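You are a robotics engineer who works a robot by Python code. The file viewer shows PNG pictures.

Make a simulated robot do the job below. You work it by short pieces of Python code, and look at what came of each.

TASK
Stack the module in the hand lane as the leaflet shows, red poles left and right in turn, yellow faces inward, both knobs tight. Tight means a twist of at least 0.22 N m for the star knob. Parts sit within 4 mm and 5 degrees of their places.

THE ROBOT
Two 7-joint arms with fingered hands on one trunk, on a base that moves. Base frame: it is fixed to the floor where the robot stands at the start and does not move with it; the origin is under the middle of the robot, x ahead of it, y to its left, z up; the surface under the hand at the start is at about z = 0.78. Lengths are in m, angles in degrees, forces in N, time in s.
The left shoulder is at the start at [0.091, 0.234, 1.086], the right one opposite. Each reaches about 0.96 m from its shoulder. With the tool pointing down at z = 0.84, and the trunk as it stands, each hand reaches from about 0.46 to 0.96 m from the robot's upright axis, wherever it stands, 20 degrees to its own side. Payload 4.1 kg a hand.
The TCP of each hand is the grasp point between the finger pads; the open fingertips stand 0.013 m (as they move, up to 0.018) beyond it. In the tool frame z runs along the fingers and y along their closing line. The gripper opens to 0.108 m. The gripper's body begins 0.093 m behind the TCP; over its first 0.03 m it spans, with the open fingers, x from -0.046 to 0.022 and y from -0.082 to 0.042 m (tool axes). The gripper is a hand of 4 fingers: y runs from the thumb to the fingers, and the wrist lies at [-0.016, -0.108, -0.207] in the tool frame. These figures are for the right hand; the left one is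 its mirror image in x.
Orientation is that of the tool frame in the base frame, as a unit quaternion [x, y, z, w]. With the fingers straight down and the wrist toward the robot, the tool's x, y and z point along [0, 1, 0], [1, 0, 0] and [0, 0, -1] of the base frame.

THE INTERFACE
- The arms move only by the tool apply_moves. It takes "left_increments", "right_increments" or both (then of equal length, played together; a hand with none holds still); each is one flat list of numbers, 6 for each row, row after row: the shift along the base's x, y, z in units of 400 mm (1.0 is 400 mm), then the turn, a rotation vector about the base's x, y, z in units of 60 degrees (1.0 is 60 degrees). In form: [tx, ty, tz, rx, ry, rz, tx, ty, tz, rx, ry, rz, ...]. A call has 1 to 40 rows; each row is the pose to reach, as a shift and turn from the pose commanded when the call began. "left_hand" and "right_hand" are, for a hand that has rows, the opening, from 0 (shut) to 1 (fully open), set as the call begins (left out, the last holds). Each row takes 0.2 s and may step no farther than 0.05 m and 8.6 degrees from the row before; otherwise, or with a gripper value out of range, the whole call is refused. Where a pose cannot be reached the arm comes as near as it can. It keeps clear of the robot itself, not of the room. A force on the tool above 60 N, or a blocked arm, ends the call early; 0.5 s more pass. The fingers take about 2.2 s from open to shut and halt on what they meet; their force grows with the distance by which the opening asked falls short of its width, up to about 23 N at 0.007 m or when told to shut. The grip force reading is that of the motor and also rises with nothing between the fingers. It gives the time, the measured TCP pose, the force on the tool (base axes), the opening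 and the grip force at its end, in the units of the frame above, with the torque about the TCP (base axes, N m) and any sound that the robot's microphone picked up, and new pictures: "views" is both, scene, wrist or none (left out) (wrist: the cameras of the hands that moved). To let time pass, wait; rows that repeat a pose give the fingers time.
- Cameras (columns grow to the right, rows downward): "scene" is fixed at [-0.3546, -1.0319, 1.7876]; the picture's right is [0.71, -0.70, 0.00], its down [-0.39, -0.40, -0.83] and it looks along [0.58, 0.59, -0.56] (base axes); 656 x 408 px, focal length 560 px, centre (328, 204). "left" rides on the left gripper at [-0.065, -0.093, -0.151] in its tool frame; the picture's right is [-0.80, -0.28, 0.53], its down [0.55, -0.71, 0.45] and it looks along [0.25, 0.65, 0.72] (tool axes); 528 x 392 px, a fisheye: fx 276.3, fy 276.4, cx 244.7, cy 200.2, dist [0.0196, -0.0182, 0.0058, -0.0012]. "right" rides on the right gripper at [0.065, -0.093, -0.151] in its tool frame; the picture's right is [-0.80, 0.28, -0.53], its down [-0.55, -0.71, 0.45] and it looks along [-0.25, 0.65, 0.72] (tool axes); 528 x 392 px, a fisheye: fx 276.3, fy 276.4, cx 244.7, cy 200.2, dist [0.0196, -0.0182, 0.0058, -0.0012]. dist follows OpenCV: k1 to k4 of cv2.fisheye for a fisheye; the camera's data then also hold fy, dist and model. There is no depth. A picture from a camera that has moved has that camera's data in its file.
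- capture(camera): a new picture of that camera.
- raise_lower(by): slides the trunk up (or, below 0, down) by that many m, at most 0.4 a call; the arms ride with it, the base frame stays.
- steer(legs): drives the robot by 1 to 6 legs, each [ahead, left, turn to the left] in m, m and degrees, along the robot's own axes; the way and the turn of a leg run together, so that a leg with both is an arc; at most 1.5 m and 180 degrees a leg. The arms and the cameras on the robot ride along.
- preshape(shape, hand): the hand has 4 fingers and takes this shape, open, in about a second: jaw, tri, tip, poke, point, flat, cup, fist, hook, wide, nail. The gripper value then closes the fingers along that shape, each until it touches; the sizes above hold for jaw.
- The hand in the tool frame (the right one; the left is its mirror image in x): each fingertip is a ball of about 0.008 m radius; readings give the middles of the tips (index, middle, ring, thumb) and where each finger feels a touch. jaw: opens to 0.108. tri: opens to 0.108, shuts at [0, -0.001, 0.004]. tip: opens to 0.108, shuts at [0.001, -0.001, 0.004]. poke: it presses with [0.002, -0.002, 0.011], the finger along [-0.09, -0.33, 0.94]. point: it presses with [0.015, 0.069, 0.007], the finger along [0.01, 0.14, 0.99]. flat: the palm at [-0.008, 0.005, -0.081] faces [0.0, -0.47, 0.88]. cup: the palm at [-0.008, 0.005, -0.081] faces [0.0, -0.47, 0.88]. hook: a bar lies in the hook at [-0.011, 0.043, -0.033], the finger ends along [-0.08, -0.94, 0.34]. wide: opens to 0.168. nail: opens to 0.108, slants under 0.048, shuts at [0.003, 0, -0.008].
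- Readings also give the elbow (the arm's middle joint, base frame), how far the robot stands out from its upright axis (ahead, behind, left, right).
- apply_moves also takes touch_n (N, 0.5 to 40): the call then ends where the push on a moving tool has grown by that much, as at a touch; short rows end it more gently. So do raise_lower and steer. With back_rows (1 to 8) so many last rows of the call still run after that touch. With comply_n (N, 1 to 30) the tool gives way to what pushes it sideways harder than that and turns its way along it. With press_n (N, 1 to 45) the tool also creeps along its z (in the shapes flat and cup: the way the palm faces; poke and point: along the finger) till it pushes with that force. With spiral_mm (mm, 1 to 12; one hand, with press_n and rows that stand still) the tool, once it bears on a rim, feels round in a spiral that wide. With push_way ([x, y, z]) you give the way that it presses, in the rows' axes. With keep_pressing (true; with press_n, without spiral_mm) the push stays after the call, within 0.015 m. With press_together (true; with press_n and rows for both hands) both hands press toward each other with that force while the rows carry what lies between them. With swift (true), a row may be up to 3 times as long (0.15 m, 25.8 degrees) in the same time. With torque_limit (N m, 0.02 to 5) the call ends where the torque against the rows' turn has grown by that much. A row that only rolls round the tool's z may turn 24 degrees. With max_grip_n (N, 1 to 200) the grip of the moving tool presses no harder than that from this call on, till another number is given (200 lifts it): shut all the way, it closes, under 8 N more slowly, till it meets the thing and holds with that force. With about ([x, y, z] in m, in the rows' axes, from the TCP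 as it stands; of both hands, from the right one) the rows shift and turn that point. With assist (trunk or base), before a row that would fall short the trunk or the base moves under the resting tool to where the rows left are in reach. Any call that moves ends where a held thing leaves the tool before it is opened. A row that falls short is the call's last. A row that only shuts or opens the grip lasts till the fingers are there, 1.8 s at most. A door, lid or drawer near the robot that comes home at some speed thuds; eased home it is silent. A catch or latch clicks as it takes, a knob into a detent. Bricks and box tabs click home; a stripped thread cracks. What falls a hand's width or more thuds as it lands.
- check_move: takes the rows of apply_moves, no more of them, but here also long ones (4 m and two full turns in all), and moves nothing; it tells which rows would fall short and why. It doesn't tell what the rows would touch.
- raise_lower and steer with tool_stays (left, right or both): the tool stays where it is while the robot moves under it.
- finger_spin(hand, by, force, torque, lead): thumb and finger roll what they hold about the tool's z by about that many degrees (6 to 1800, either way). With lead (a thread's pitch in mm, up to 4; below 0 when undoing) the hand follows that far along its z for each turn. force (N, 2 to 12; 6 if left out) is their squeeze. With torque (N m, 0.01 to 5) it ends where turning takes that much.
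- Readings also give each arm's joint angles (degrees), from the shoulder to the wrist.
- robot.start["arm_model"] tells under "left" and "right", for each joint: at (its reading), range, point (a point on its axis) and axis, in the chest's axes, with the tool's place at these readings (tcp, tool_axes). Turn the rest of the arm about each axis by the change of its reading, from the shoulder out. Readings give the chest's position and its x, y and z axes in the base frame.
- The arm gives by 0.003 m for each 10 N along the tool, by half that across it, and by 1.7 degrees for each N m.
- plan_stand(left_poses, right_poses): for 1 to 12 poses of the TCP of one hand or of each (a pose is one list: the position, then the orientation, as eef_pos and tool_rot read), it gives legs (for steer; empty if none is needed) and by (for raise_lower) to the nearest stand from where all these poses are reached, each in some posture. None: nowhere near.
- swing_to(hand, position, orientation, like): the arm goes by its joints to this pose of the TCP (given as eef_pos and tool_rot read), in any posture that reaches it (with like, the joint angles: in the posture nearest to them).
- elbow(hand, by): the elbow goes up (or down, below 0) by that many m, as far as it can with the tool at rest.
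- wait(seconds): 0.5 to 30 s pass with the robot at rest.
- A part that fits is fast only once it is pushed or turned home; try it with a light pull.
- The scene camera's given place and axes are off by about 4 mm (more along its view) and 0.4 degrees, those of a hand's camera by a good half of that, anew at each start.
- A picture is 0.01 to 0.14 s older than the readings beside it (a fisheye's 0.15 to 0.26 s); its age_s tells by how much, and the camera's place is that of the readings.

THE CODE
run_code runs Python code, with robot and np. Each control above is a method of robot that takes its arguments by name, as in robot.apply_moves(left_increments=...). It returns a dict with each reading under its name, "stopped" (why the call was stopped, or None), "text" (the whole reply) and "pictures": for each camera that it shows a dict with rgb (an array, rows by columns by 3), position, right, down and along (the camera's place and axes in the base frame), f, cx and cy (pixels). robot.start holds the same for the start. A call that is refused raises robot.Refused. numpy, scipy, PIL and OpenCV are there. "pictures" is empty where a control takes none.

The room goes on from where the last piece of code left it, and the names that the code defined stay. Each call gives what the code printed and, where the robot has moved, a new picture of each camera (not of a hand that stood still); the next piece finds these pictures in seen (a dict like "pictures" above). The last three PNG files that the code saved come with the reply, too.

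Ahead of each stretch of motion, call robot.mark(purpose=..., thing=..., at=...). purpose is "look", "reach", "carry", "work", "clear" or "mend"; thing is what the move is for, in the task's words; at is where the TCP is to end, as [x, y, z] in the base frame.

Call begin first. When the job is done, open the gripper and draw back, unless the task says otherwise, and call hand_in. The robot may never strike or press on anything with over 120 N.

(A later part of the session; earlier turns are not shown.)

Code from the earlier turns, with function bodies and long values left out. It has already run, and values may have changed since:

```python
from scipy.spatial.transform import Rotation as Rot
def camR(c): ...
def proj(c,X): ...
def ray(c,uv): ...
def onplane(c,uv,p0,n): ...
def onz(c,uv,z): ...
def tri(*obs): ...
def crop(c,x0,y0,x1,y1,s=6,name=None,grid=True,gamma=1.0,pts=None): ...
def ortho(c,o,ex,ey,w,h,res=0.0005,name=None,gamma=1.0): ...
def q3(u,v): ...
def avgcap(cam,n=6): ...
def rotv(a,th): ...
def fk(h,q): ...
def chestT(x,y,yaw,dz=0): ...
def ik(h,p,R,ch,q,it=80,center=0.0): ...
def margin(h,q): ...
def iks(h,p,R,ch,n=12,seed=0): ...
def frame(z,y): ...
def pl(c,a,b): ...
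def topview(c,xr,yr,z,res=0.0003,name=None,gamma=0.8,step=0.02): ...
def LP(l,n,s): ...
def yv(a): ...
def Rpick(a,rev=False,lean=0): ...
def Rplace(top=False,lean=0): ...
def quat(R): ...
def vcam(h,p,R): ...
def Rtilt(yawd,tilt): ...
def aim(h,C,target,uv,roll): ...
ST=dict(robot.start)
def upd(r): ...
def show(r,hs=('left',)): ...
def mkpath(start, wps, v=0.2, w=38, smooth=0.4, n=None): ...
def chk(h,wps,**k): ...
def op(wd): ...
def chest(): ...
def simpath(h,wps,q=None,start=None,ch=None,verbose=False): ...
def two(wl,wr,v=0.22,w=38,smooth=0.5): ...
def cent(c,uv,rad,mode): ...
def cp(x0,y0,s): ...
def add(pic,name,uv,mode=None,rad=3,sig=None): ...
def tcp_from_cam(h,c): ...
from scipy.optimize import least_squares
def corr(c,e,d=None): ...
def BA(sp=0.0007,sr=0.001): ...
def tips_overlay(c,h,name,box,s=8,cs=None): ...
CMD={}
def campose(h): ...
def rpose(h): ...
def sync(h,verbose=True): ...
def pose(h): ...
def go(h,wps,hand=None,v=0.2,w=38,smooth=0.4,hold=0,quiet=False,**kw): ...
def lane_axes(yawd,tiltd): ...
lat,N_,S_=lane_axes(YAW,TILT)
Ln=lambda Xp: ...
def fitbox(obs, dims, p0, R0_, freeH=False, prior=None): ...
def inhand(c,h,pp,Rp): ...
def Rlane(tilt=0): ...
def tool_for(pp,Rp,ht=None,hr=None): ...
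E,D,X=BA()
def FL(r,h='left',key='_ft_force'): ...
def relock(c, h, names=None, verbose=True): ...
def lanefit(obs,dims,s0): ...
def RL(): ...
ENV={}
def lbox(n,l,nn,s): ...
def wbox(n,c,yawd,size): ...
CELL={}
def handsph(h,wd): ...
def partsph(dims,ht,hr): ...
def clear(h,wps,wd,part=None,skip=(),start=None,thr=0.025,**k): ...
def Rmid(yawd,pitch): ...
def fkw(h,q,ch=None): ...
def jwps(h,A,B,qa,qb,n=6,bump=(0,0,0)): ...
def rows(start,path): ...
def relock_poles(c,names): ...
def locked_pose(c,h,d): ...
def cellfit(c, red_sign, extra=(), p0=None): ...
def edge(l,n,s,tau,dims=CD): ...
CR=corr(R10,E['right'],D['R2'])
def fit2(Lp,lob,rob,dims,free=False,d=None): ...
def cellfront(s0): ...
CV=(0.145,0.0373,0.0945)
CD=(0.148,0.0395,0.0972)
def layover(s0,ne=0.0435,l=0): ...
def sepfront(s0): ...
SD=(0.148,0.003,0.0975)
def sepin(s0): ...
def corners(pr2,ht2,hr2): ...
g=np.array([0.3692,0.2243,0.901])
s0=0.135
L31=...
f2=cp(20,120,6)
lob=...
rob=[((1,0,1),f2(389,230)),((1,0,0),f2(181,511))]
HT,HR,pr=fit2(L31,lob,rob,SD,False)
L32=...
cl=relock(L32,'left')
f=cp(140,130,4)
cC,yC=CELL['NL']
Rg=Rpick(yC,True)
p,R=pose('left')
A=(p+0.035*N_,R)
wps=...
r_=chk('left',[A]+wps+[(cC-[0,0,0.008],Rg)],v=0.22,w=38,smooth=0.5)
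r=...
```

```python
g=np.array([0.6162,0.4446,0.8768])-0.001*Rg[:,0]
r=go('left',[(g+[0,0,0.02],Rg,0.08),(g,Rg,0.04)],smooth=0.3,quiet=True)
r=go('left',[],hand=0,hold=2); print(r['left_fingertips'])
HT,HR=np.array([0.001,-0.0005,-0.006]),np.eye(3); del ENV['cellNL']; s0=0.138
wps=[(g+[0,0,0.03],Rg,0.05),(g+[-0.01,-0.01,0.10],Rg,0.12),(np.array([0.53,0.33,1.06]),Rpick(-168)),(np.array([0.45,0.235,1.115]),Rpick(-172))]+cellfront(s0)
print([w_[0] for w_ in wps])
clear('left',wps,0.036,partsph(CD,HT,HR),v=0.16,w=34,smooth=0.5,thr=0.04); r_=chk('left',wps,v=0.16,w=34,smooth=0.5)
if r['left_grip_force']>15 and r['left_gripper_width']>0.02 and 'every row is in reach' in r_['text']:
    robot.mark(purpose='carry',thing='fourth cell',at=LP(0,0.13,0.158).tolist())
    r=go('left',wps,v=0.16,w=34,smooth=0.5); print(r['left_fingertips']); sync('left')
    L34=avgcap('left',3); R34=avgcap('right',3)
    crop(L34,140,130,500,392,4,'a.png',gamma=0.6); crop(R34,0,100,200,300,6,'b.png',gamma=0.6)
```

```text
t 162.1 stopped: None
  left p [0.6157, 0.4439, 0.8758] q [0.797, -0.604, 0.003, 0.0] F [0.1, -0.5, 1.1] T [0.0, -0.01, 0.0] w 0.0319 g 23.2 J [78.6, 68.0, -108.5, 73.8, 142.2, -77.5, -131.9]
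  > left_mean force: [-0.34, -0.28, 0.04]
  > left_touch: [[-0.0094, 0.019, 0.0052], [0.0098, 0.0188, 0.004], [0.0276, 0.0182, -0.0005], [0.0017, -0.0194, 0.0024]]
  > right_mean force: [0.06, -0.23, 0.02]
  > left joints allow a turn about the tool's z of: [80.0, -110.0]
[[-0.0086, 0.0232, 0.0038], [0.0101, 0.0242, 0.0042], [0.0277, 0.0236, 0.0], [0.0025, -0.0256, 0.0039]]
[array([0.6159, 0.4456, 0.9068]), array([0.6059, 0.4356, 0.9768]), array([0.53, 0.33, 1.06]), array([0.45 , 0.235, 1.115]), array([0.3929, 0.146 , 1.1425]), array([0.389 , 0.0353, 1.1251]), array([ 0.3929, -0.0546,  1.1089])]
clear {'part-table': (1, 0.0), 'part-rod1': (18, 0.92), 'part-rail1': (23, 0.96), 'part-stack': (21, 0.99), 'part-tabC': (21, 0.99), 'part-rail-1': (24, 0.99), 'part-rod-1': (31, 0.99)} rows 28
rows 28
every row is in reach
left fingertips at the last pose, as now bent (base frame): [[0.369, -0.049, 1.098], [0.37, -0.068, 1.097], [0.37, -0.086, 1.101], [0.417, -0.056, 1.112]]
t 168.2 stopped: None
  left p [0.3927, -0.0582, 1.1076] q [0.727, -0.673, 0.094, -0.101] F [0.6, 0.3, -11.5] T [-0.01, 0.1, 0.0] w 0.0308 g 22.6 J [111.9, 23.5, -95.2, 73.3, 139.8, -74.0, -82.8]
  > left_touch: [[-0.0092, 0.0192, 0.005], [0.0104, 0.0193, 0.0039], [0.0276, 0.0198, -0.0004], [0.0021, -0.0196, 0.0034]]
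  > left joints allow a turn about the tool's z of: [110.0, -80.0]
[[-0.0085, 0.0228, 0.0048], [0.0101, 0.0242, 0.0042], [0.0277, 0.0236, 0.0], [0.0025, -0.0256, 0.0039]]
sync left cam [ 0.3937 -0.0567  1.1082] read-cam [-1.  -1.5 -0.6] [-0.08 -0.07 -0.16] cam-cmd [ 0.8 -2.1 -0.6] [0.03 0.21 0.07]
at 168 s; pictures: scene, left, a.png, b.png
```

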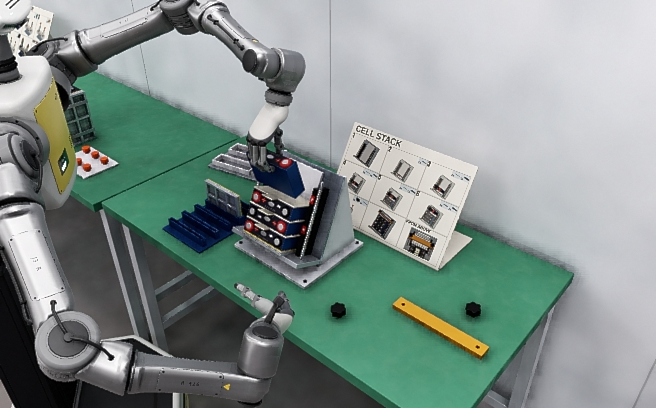

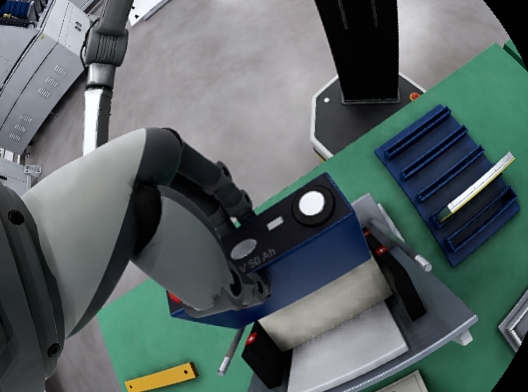

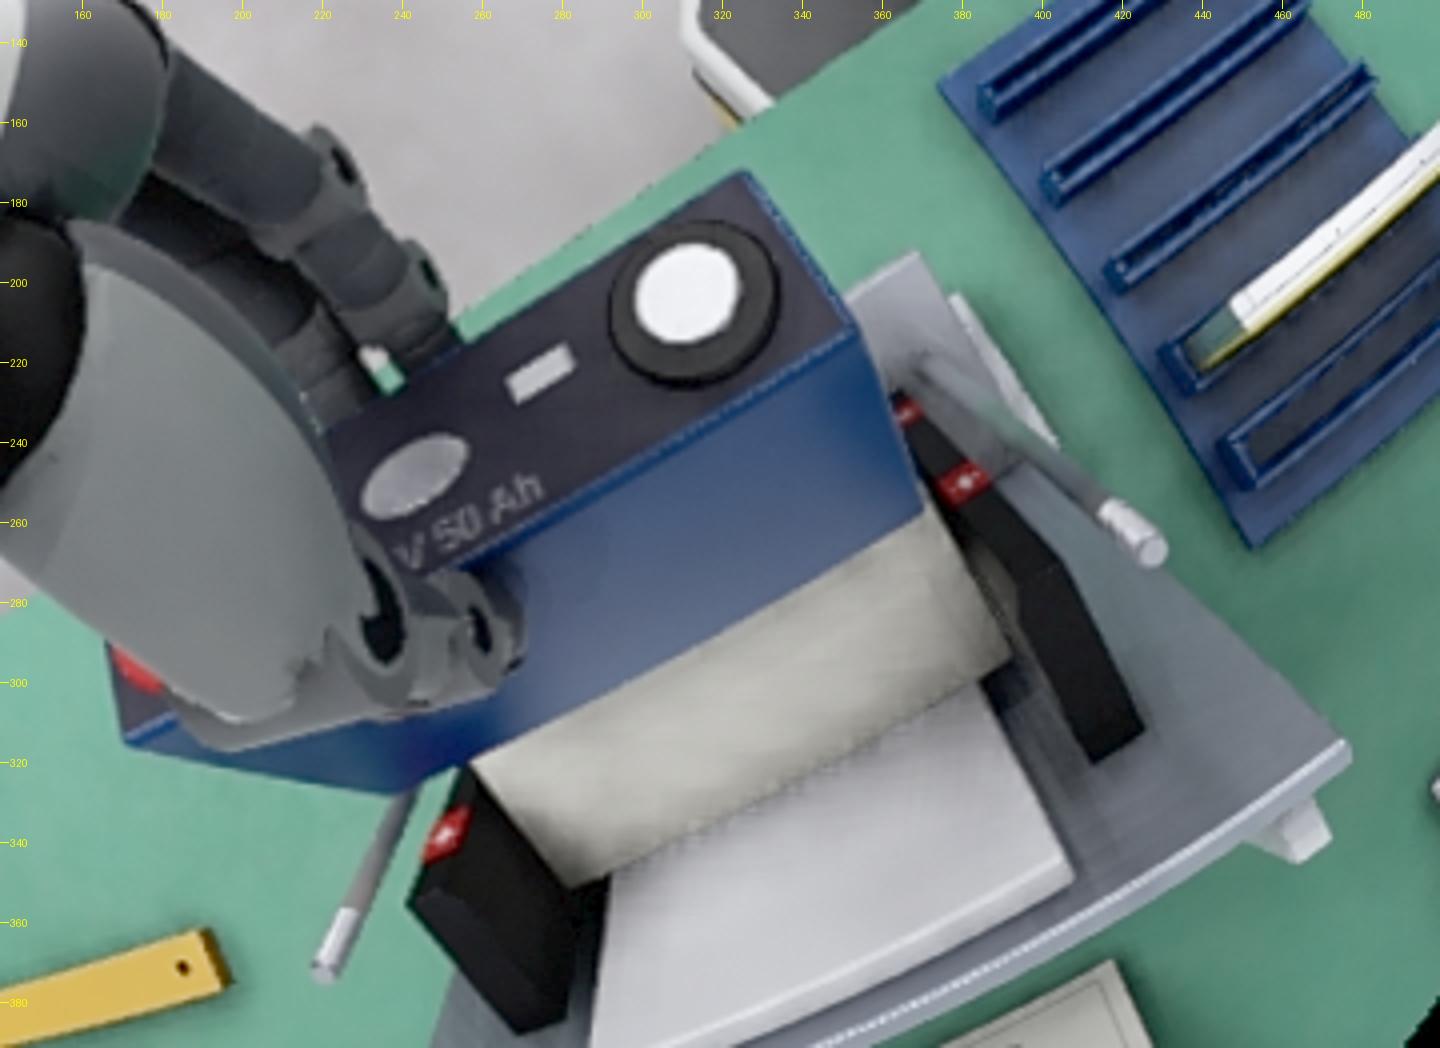

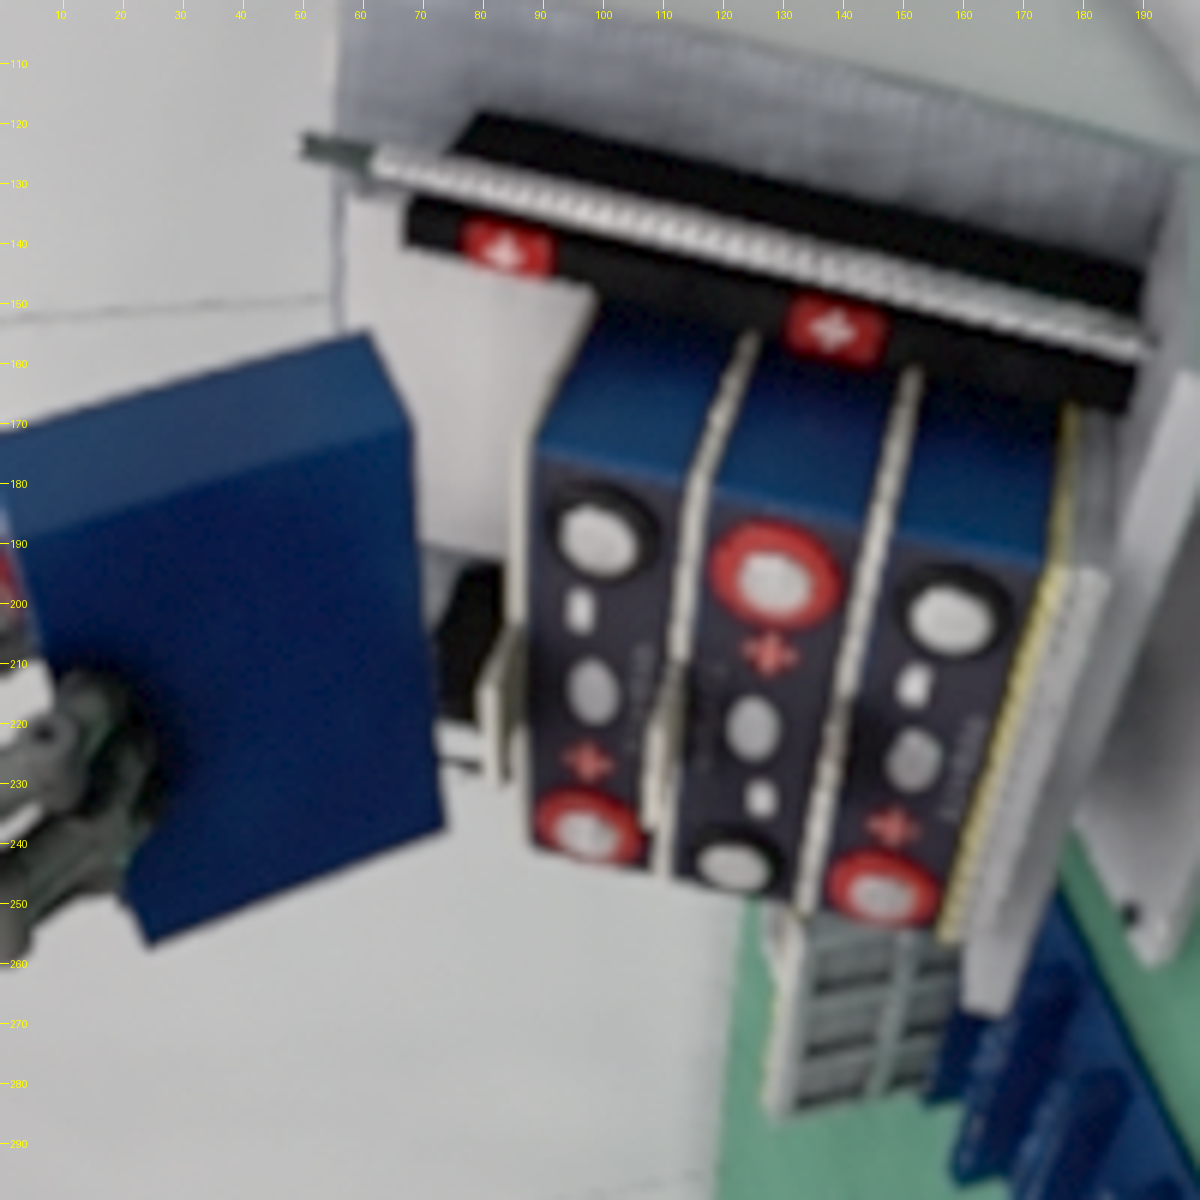

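```python
def lockm(c,h,ob,sp=0.0012,sr=0.002):
    def fun(d): 
        cc=corr(c,E[h],d); return np.r_[np.ravel([(proj(cc,X[n])-np.array(u))/0.4 for n,u in ob.items()]),d[:3]/sp,d[3:]/sr]
    s=least_squares(fun,np.zeros(6),x_scale=1e-3); print('lock',(s.x*1000).round(1),s.fun[:-6].round(1)); return s.x
f=cp(140,130,4); f2=cp(0,100,6)
d=lockm(L34,'left',dict(labL2=f(965,482),labR2=f(447,833),rodLt=f(1152,549),rodRt=f(326,969)))
lob=[((-1,1,0),f(746,168)),((-1,-1,0),f(859,331)),((-1,-1,1),f(924,511)),((1,-1,0),f(122,746)),((1,-1,1),f(391,796)),((-0.745,0,-0.045),f(687,292)),((0,0,-0.005),f(415,476))]
rob=[((1,-1,1),f2(368,329)),((1,1,1),f2(415,428)),((-1,1,0),f2(149,951)),((-1,1,1),f2(449,829))]
ht,hr,pr=fit2(L34,lob,rob,CV,False,d=d)
HT,HR=ht-[0,0,0.0014],hr; CMD['left']=pr
wps=layover(s0,0.0445)
w_=wps[-1]; print([(Ln(w_[0]+w_[1]@np.array(t))*1000).round(1) for t in ST['left_fingertips']])
clear('left',wps,0.032,partsph(CD,HT,HR),v=0.06,w=22,smooth=0.4,thr=0.02); r_=chk('left',wps,v=0.06,w=22,smooth=0.4)
```

```text
lock [-0.6 -0.6  0.9  0.1  1.4  0.6] [ 0.5 -2.  -0.4  0.5 -0.5  0.8  0.1  0.4]
in hand mm [-1.1  0.3 -3.7] deg [-0.7  2.   0.2] dims [145.   37.3  94.5] res [-1.1 -0.2 -0.7  0.3 -0.1 -0.1  1.3 -1.3  0.3 -0.8  0.8  0.7  0.8 -0.  -0.9 -0.8 -1.1 -1.1 -1.2 -0.1 -0.6  0.1]
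 lane: top [ -0.5 146.2 244. ] edge [ -3.7 101.2 158.9] x-axis [-0.999  0.024  0.025] tau 51.0 tool-cmd [-0.8 -0.6  1. ]
[array([  7.6, 130.7, 137.1]), array([-11. , 130.6, 135.7]), array([-28.7, 134.2, 136.4]), array([ -3.2, 130.9, 185.5])]
clear {'hand-tabC': (1, 0.98), 'part-stack': (0, 0.98), 'part-tabC': (1, 0.98), 'part-rail1': (4, 0.76), 'part-rail-1': (4, 0.26)} rows 14
rows 14
every row is in reach
left fingertips at the last pose, as now bent (base frame): [[0.36, -0.049, 1.007], [0.361, -0.068, 1.006], [0.359, -0.086, 1.008], [0.379, -0.059, 1.052]]
at 168 s; pictures: scene
```

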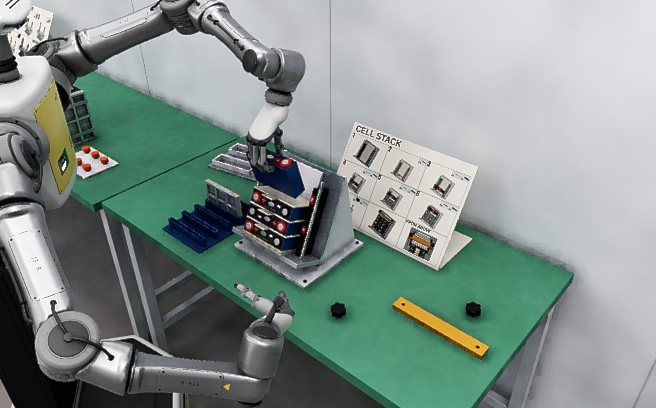

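```python
wps=layover(s0,0.044,-0.0007)
r=go('left',wps,v=0.06,w=22,smooth=0.4); print(r['left_fingertips'],FL(r))
L35=avgcap('left',2); R35=avgcap('right',2)
crop(L35,140,130,500,392,4,'a.png',gamma=0.6); crop(R35,10,120,170,300,6,'b.png',gamma=0.6)
```

```text
t 171.6 stopped: None
  left p [0.3663, -0.0593, 1.0285] q [0.62, -0.563, 0.361, -0.411] F [-0.1, -1.5, -4.9] T [-0.05, -0.09, -0.02] w 0.0307 g 22.7 J [123.8, 3.3, -116.3, 94.0, 100.9, -62.8, -36.8]
  > left_touch: [[-0.0089, 0.0187, 0.005], [0.0097, 0.0203, 0.0061], [0.0263, 0.0186, 0.001], [0.0023, -0.0203, 0.0026]]
  > left joints allow a turn about the tool's z of: [30.0, -140.0]
[[-0.0096, 0.0238, 0.0049], [0.0086, 0.0236, 0.0042], [0.0283, 0.0248, 0.0014], [0.0022, -0.0254, 0.0025]] [-1.5 -1.8 -4.6]
at 172 s; pictures: scene, left, a.png, b.png
```

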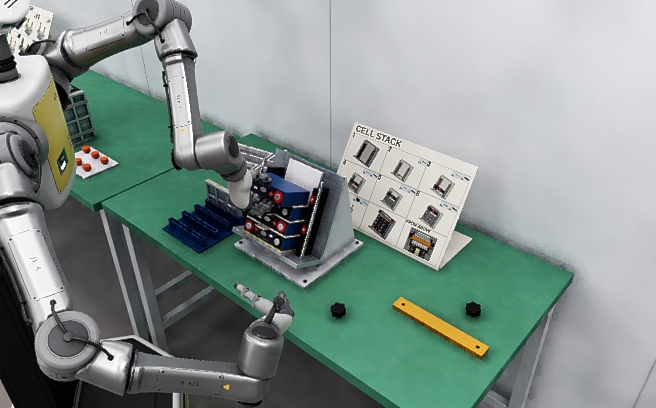

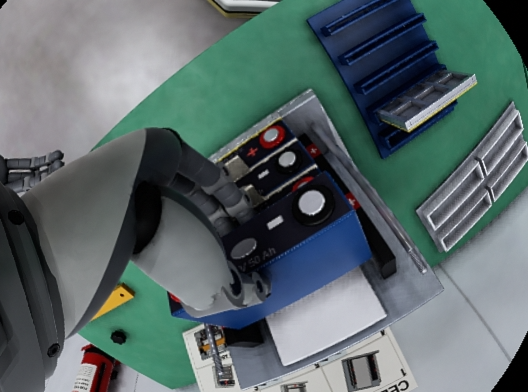

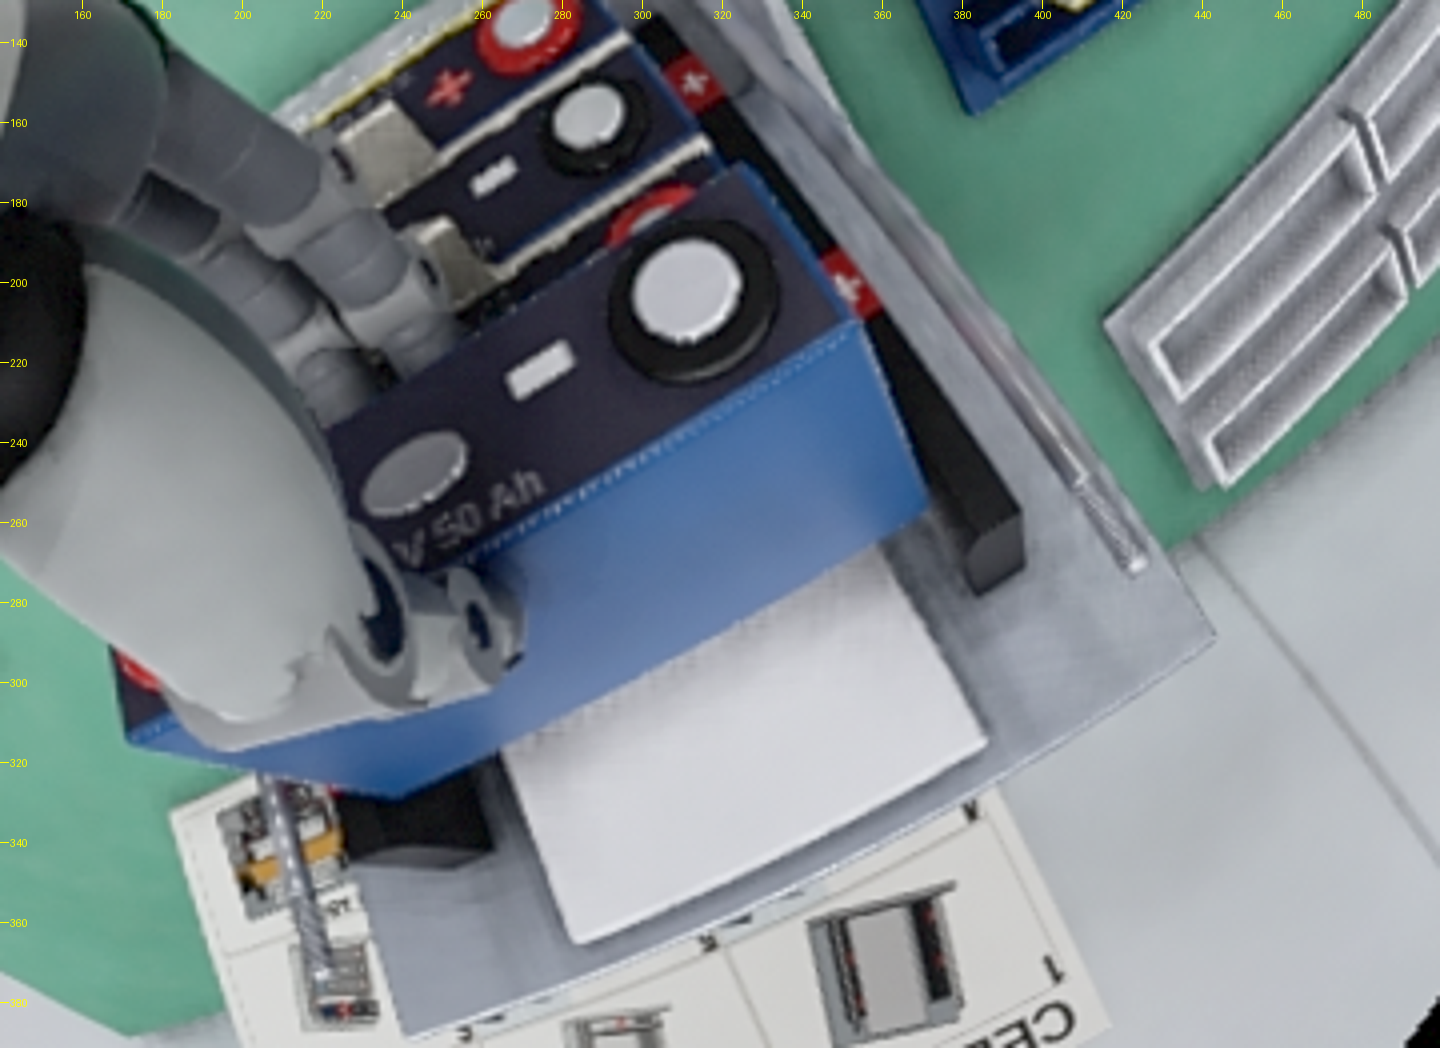

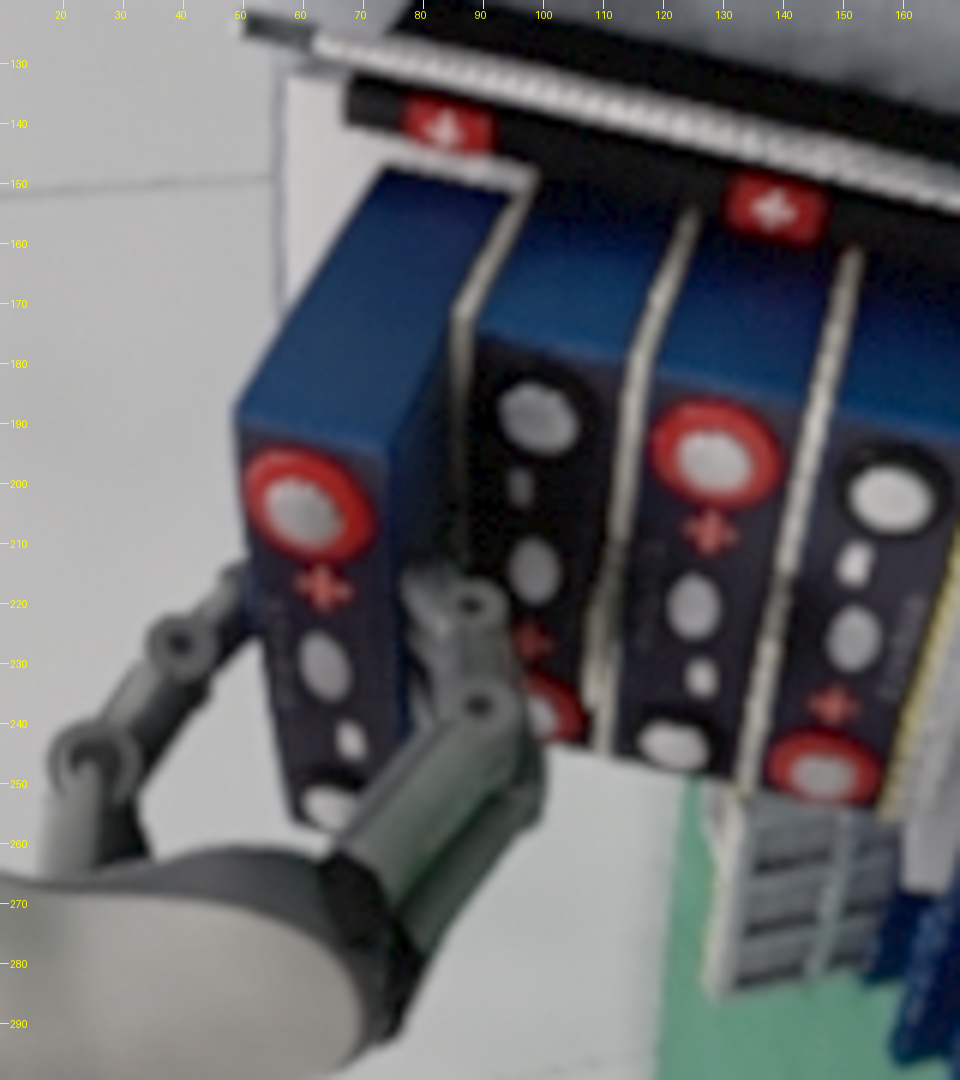

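```python
f=cp(140,130,4); f2=cp(10,120,6)
d=lockm(L35,'left',dict(labL1=f(694,82),labL2=f(849,286),rodLt=f(1136,568)))
lob=[((-1,1,0),f(746,162)),((-1,-1,0),f(862,325)),((-1,-1,1),f(930,510)),((1,-1,0),f(125,743)),((1,-1,1),f(396,798)),((-0.745,0,-0.045),f(686,290)),((0,0,-0.005),f(414,474))]
rob=[((1,-1,0),f2(233,411)),((1,1,0),f2(390,452)),((1,-1,1),f2(386,164)),((1,1,1),f2(510,197)),((-1,-1,0),f2(290,820)),((0.745,0,-0.045),f2(303,512)),((0,0,-0.005),f2(326,666))]
ht2,hr2,pr2=fit2(L35,lob,rob,CV,False,d=d); corners(pr2,ht2,hr2)
e_=Ln(pr2[0]+pr2[1]@(ht2+hr2@[0,0.019,0.0958]))
if abs(e_[0])<0.0018 and e_[1]<0.047:
    robot.mark(purpose='clear',thing='fourth cell',at=pose('left')[0].tolist())
    r=go('left',[],hand=op(0.052),hold=3); print(r['left_fingertips'])
    L36=avgcap('left',2); R36=avgcap('right',2)
    crop(L36,140,130,500,392,4,'a.png',gamma=0.6); crop(R36,10,120,200,300,6,'b.png',gamma=0.6)
```

```text
lock [-0.4  0.3  0.8  0.6 -0.1  0. ] [ 1.2 -0.6 -1.9  0.4  0.9  0.2]
in hand mm [-1.7  0.6 -4.5] deg [0.  1.6 0.4] dims [145.   37.3  94.5] res [-0.8 -0.1 -1.3  0.2 -0.1 -0.   0.4 -1.6 -0.1 -1.2  1.1 -0.3  1.  -0.7 -1.5 -0.1 -0.5 -0.4 -1.8 -0.8  0.6 -0.9 -1.8  0.2 -0.3 -0.5 -0.9 -0.6]
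 lane: top [  0.1 140.  157.8] edge [  0.7  45.4 139.5] x-axis [-1.    -0.005 -0.009] tau -0.2 tool-cmd [-1.5  0.  -1. ]
(-1, 1, 1) [ 74.7  44.5 139.1]
(1, 1, 1) [-73.3  43.7 137.8]
(-1, -1, 1) [ 74.4  44.7 178.6]
(1, -1, 1) [-73.6  43.9 177.3]
(-1, 1, 0) [ 74.2 141.7 138.7]
(1, 1, 0) [-73.8 140.9 137.4]
t 174.0 stopped: None
  left p [0.3674, -0.0585, 1.0288] q [0.62, -0.564, 0.36, -0.411] F [-0.1, -0.5, 0.9] T [0.03, 0.0, -0.01] w 0.0526 g 0.1 J [123.6, 3.5, -116.4, 94.1, 100.8, -62.7, -37.0]
  > left_mean force: [0.14, 0.16, -0.82]
  > right_mean force: [-0.05, -0.07, 0.14]
  > left joints allow a turn about the tool's z of: [30.0, -140.0]
[[-0.0081, 0.0334, 0.0046], [0.01, 0.0342, 0.0043], [0.0265, 0.0343, -0.0002], [0.0027, -0.0349, 0.0032]]
at 174 s; pictures: scene, left, a.png, b.png
```

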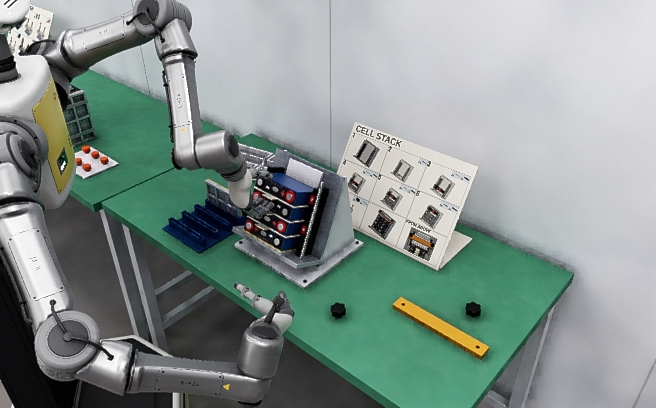

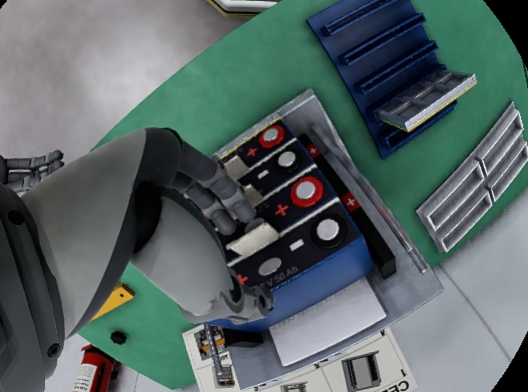

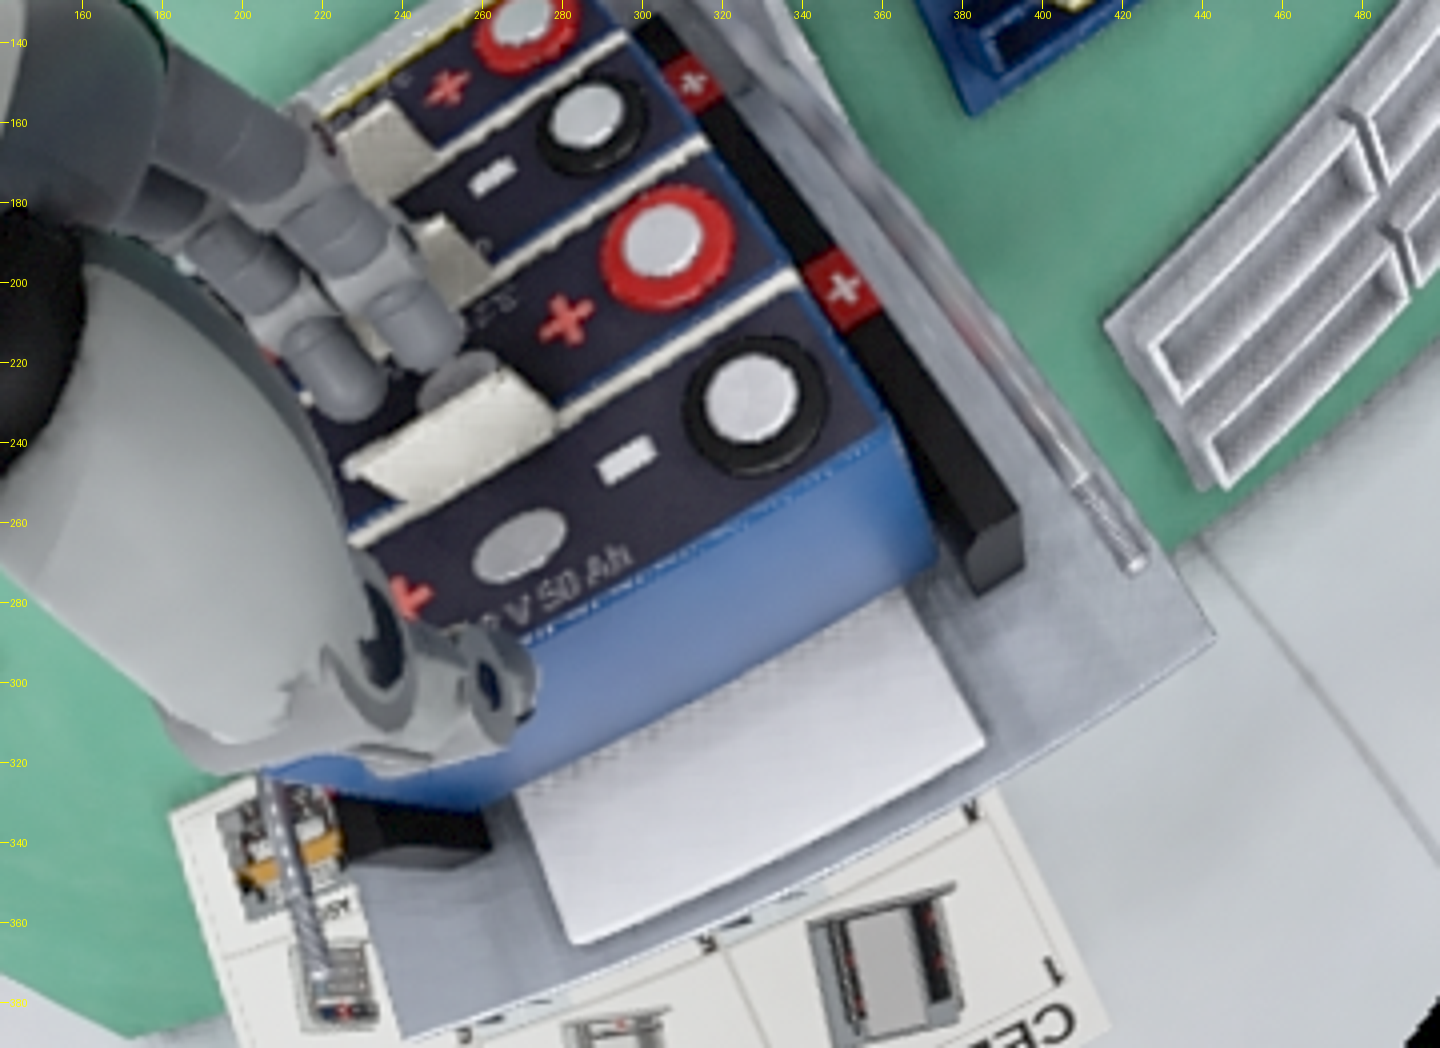

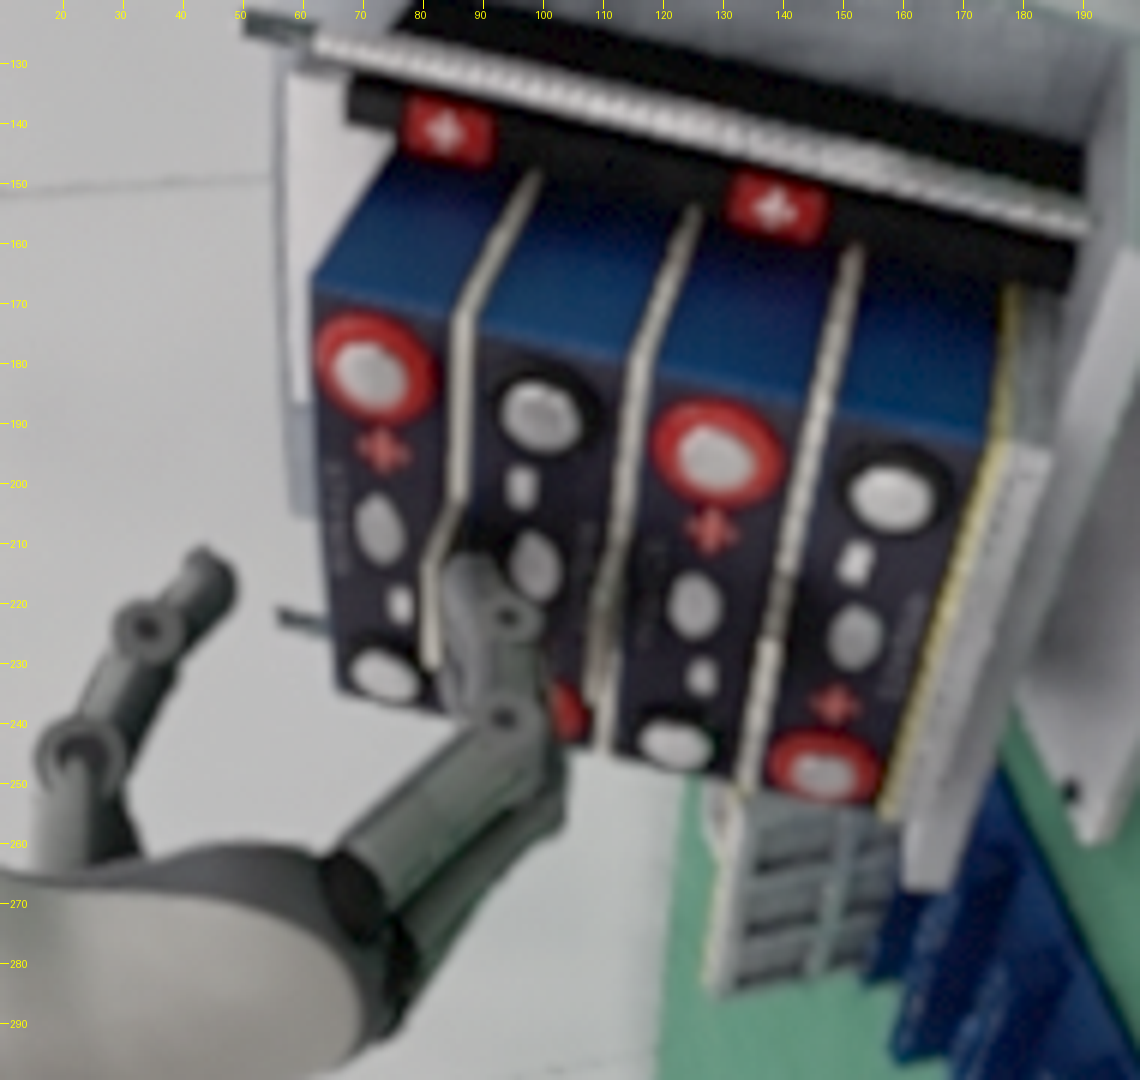

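```python
cl=relock(L36,'left'); f=cp(140,130,4); f2=cp(10,120,6)
for nm,a_,b_ in (('vent',f(520,546),f2(380,529)),('pole',f(751,397),f2(385,676))):
    Xp,e=tri((cl,a_),(CR,b_)); print(nm,(Ln(Xp)*1000).round(1),e)
lbox('stack',(-0.074,0.074),(0,0.098),(0,0.177))
cE=np.array([0.417,0.228,0.8848]); Rg=Rpick(4.5); p,R=pose('left')
A=(p+0.03*N_,R); B=(cE+[0,0,0.03],Rg)
qe,e,_=ik('left',B[0],B[1],chest(),[60,58,-99,135,27,-104,140],60,0.3); print(qe,e)
mid=jwps('left',A,B,ST['left_joint angles'],qe)
for a_,b_ in mid: print(a_,b_[:,2],b_[:,1])
MIDP=[[0.355,0.03,1.05],[0.38,0.11,1.03],[0.41,0.17,0.995],[0.425,0.205,0.965],[0.422,0.222,0.94]]
wps=[A+(0.1,)]+[(np.array(a_),m[1]) for a_,m in zip(MIDP,mid)]+[B+(0.1,)]
clear('left',wps,0.04,v=0.2,w=38,smooth=0.5,thr=0.04); print(simpath('left',wps)[:3]); r_=chk('left',wps+[(cE-[0,0,0.009],Rg)],v=0.2,w=38,smooth=0.5)
```

```text
relock [('labL2', [0.9, 0.1])] [-0.3 -0.6 -0.3 -0.3  0.3 -0.2]
vent [ -1.1  96.7 156.7] [[0.0, -0.6], [-0.2, -0.2]]
pole [ 52.7 100.  156.5] [[-0.0, -0.5], [-0.1, -0.2]]
[  72.7686   53.332  -102.9182  140.2383   37.0408 -100.4552  145.8189] 2.272926919856249e-16
[0.3694 0.0009 1.0176] [ 0.8165  0.3952 -0.421 ] [-0.2828 -0.362  -0.8883]
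[0.3864 0.058  0.9872] [ 0.6306  0.6009 -0.4911] [-0.0202 -0.6198 -0.7845]
[0.3951 0.1081 0.9555] [ 0.3895  0.6767 -0.6247] [ 0.3241 -0.7356 -0.5948]
[0.4002 0.1509 0.9286] [ 0.155   0.5893 -0.7929] [ 0.6714 -0.6515 -0.3531]
[0.4064 0.189  0.913 ] [ 0.0026  0.3432 -0.9393] [ 0.9249 -0.3579 -0.1282]
clear {'hand-stack': (12, 0.3), 'hand-tabB': (22, 0.0), 'hand-tabC': (1, 0.0), 'hand-rod1': (20, 0.44), 'hand-rail1': (38, 0.43), 'hand-ep2': (25, 0.99)} rows 28
(array([  73.7743,   53.2825, -104.0209,  140.2694,   37.2835,  -99.7984,  146.5144]), np.float64(3.7305644926750006), np.float64(6.162829981330959e-16))
rows 29
every row is in reach
left fingertips at the last pose, as now bent (base frame): [[0.448, 0.223, 0.87], [0.448, 0.241, 0.87], [0.447, 0.258, 0.874], [0.38, 0.229, 0.872]]
at 174 s; pictures: scene
```

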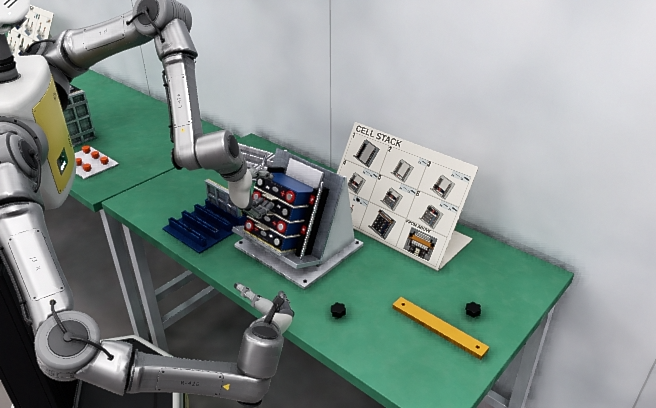

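```python
MIDP=[[0.335,0.04,1.05],[0.355,0.13,1.03],[0.40,0.20,0.99],[0.42,0.22,0.96],[0.42,0.226,0.937]]
wps=[A+(0.1,)]+[(np.array(a_),m[1]) for a_,m in zip(MIDP,mid)]+[B+(0.1,)]
clear('left',wps,0.04,v=0.2,w=38,smooth=0.5,thr=0.04); print(simpath('left',wps)[:3]); r_=chk('left',wps+[(cE-[0,0,0.009],Rg),(cE+[0,0,0.035],Rg)],v=0.2,w=38,smooth=0.5)
if 'every row is in reach' in r_['text']:
    robot.mark(purpose='reach',thing='second end plate',at=(cE-[0,0,0.008]).tolist())
    r=go('left',wps,hand=op(0.03),v=0.2,w=38,smooth=0.5); sync('left')
    L37=avgcap('left',3); c=corr(L37,E['left'])
    topview(c,(0.37,0.47),(0.13,0.32),0.8848,res=0.00015,name='a.png',step=0.01)
```

```text
clear {'hand-stack': (24, 0.0), 'hand-tabB': (22, 0.0), 'hand-tabC': (1, 0.0), 'hand-ep2': (25, 0.99)} rows 28
(array([  73.7252,   53.2853, -103.9671,  140.268 ,   37.2718,  -99.8306,  146.4805]), np.float64(3.7320247237674664), np.float64(5.371534107061263e-16))
rows 30
every row is in reach
left fingertips at the last pose, as now bent (base frame): [[0.448, 0.223, 0.914], [0.448, 0.241, 0.914], [0.447, 0.258, 0.918], [0.38, 0.229, 0.916]]
t 180.2 stopped: None
  left p [0.4139, 0.2292, 0.9147] q [0.679, 0.734, -0.001, -0.003] F [0.2, 0.0, -0.3] T [0.0, 0.03, 0.01] w 0.032 g 0.1 J [86.9, 50.6, -118.3, 141.3, 40.1, -91.4, 156.2]
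  > left joints allow a turn about the tool's z of: [360.0, -30.0]
sync left cam [0.4168 0.2288 0.9147] read-cam [-2.9  0.4  0. ] [ 0.15  0.07 -0.09] cam-cmd [-0.2  0.8 -0.1] [-0.    0.26  0.05]
at 180 s; pictures: scene, left, a.png
```

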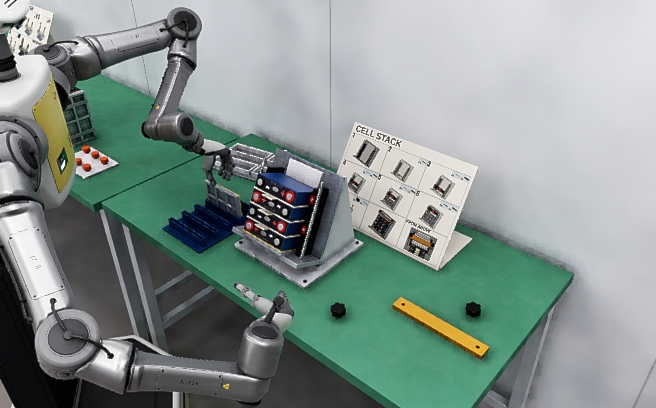

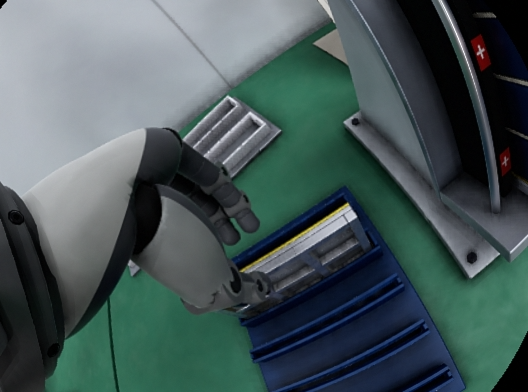

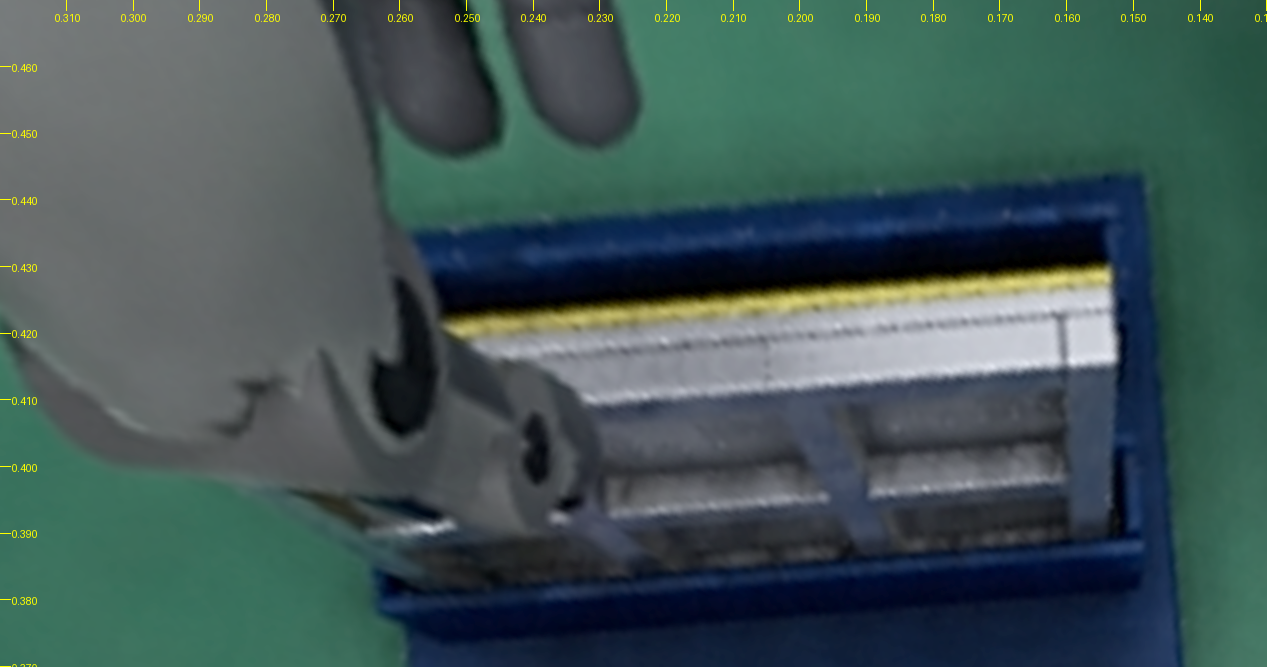

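```python
g=np.array([0.4188,0.2267,0.876])
r=go('left',[(g,Rg)],v=0.05,smooth=0.3,quiet=True)
r=go('left',[],hand=0,hold=2); print(r['left_fingertips'])
if r['left_grip_force']>15:
    robot.mark(purpose='carry',thing='second end plate',at=LP(0,0.11,0.185).tolist())
    r=go('left',[(g+[0,0,0.045],Rg,0.06)],smooth=0.3); print(r['left_fingertips']); sync('left')
    L38=avgcap('left',2); R38=avgcap('right',2); crop(L38,140,130,420,380,4,'a.png',gamma=0.6); crop(R38,60,220,200,320,8,'b.png',gamma=0.6)
```

```text
t 183.5 stopped: None
  left p [0.4168, 0.2272, 0.8739] q [0.68, 0.733, 0.0, -0.002] F [1.7, -0.4, 0.2] T [0.06, -0.14, -0.14] w 0.0087 g 23.0 J [80.0, 48.6, -117.4, 136.7, 35.1, -92.3, 154.9]
  > left_mean force: [0.37, 0.07, 0.16]
  > left_touch: [[-0.0082, 0.0048, 0.0038], [0.0103, 0.0045, 0.0038], [0.0277, 0.0058, -0.0007], [-0.0003, -0.0088, -0.0022]]
  > right_mean force: [-0.25, 0.1, 0.07]
  > left joints allow a turn about the tool's z of: [360.0, -30.0]
[[-0.0083, 0.01, 0.0043], [0.0108, 0.0101, 0.0034], [0.028, 0.011, 0.0004], [-0.0001, -0.012, 0.0015]]
t 185.4 stopped: None
  left p [0.4171, 0.2279, 0.9191] q [0.68, 0.733, 0.001, -0.003] F [-0.3, 0.5, -3.9] T [0.0, -0.05, -0.01] w 0.0064 g 22.6 J [83.9, 51.7, -113.7, 141.3, 40.5, -94.3, 153.1]
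  > left_touch: [[-0.0043, 0.0049, 0.0018], [0.008, 0.0026, 0.0017], [0.0261, 0.0022, -0.0026], [-0.0008, -0.0049, -0.0022]]
  > left joints allow a turn about the tool's z of: [360.0, -30.0]
[[-0.0055, 0.0091, 0.0034], [0.0092, 0.0085, 0.0041], [0.0278, 0.007, -0.0008], [-0.0005, -0.0077, 0.0021]]
sync left cam [0.4187 0.2279 0.9201] read-cam [-1.6  0.  -1. ] [ 0.01  0.11 -0.04] cam-cmd [-0.1  1.2 -0.9] [ 0.31  0.06 -0.17]
at 185 s; pictures: scene, left, a.png, b.png
```

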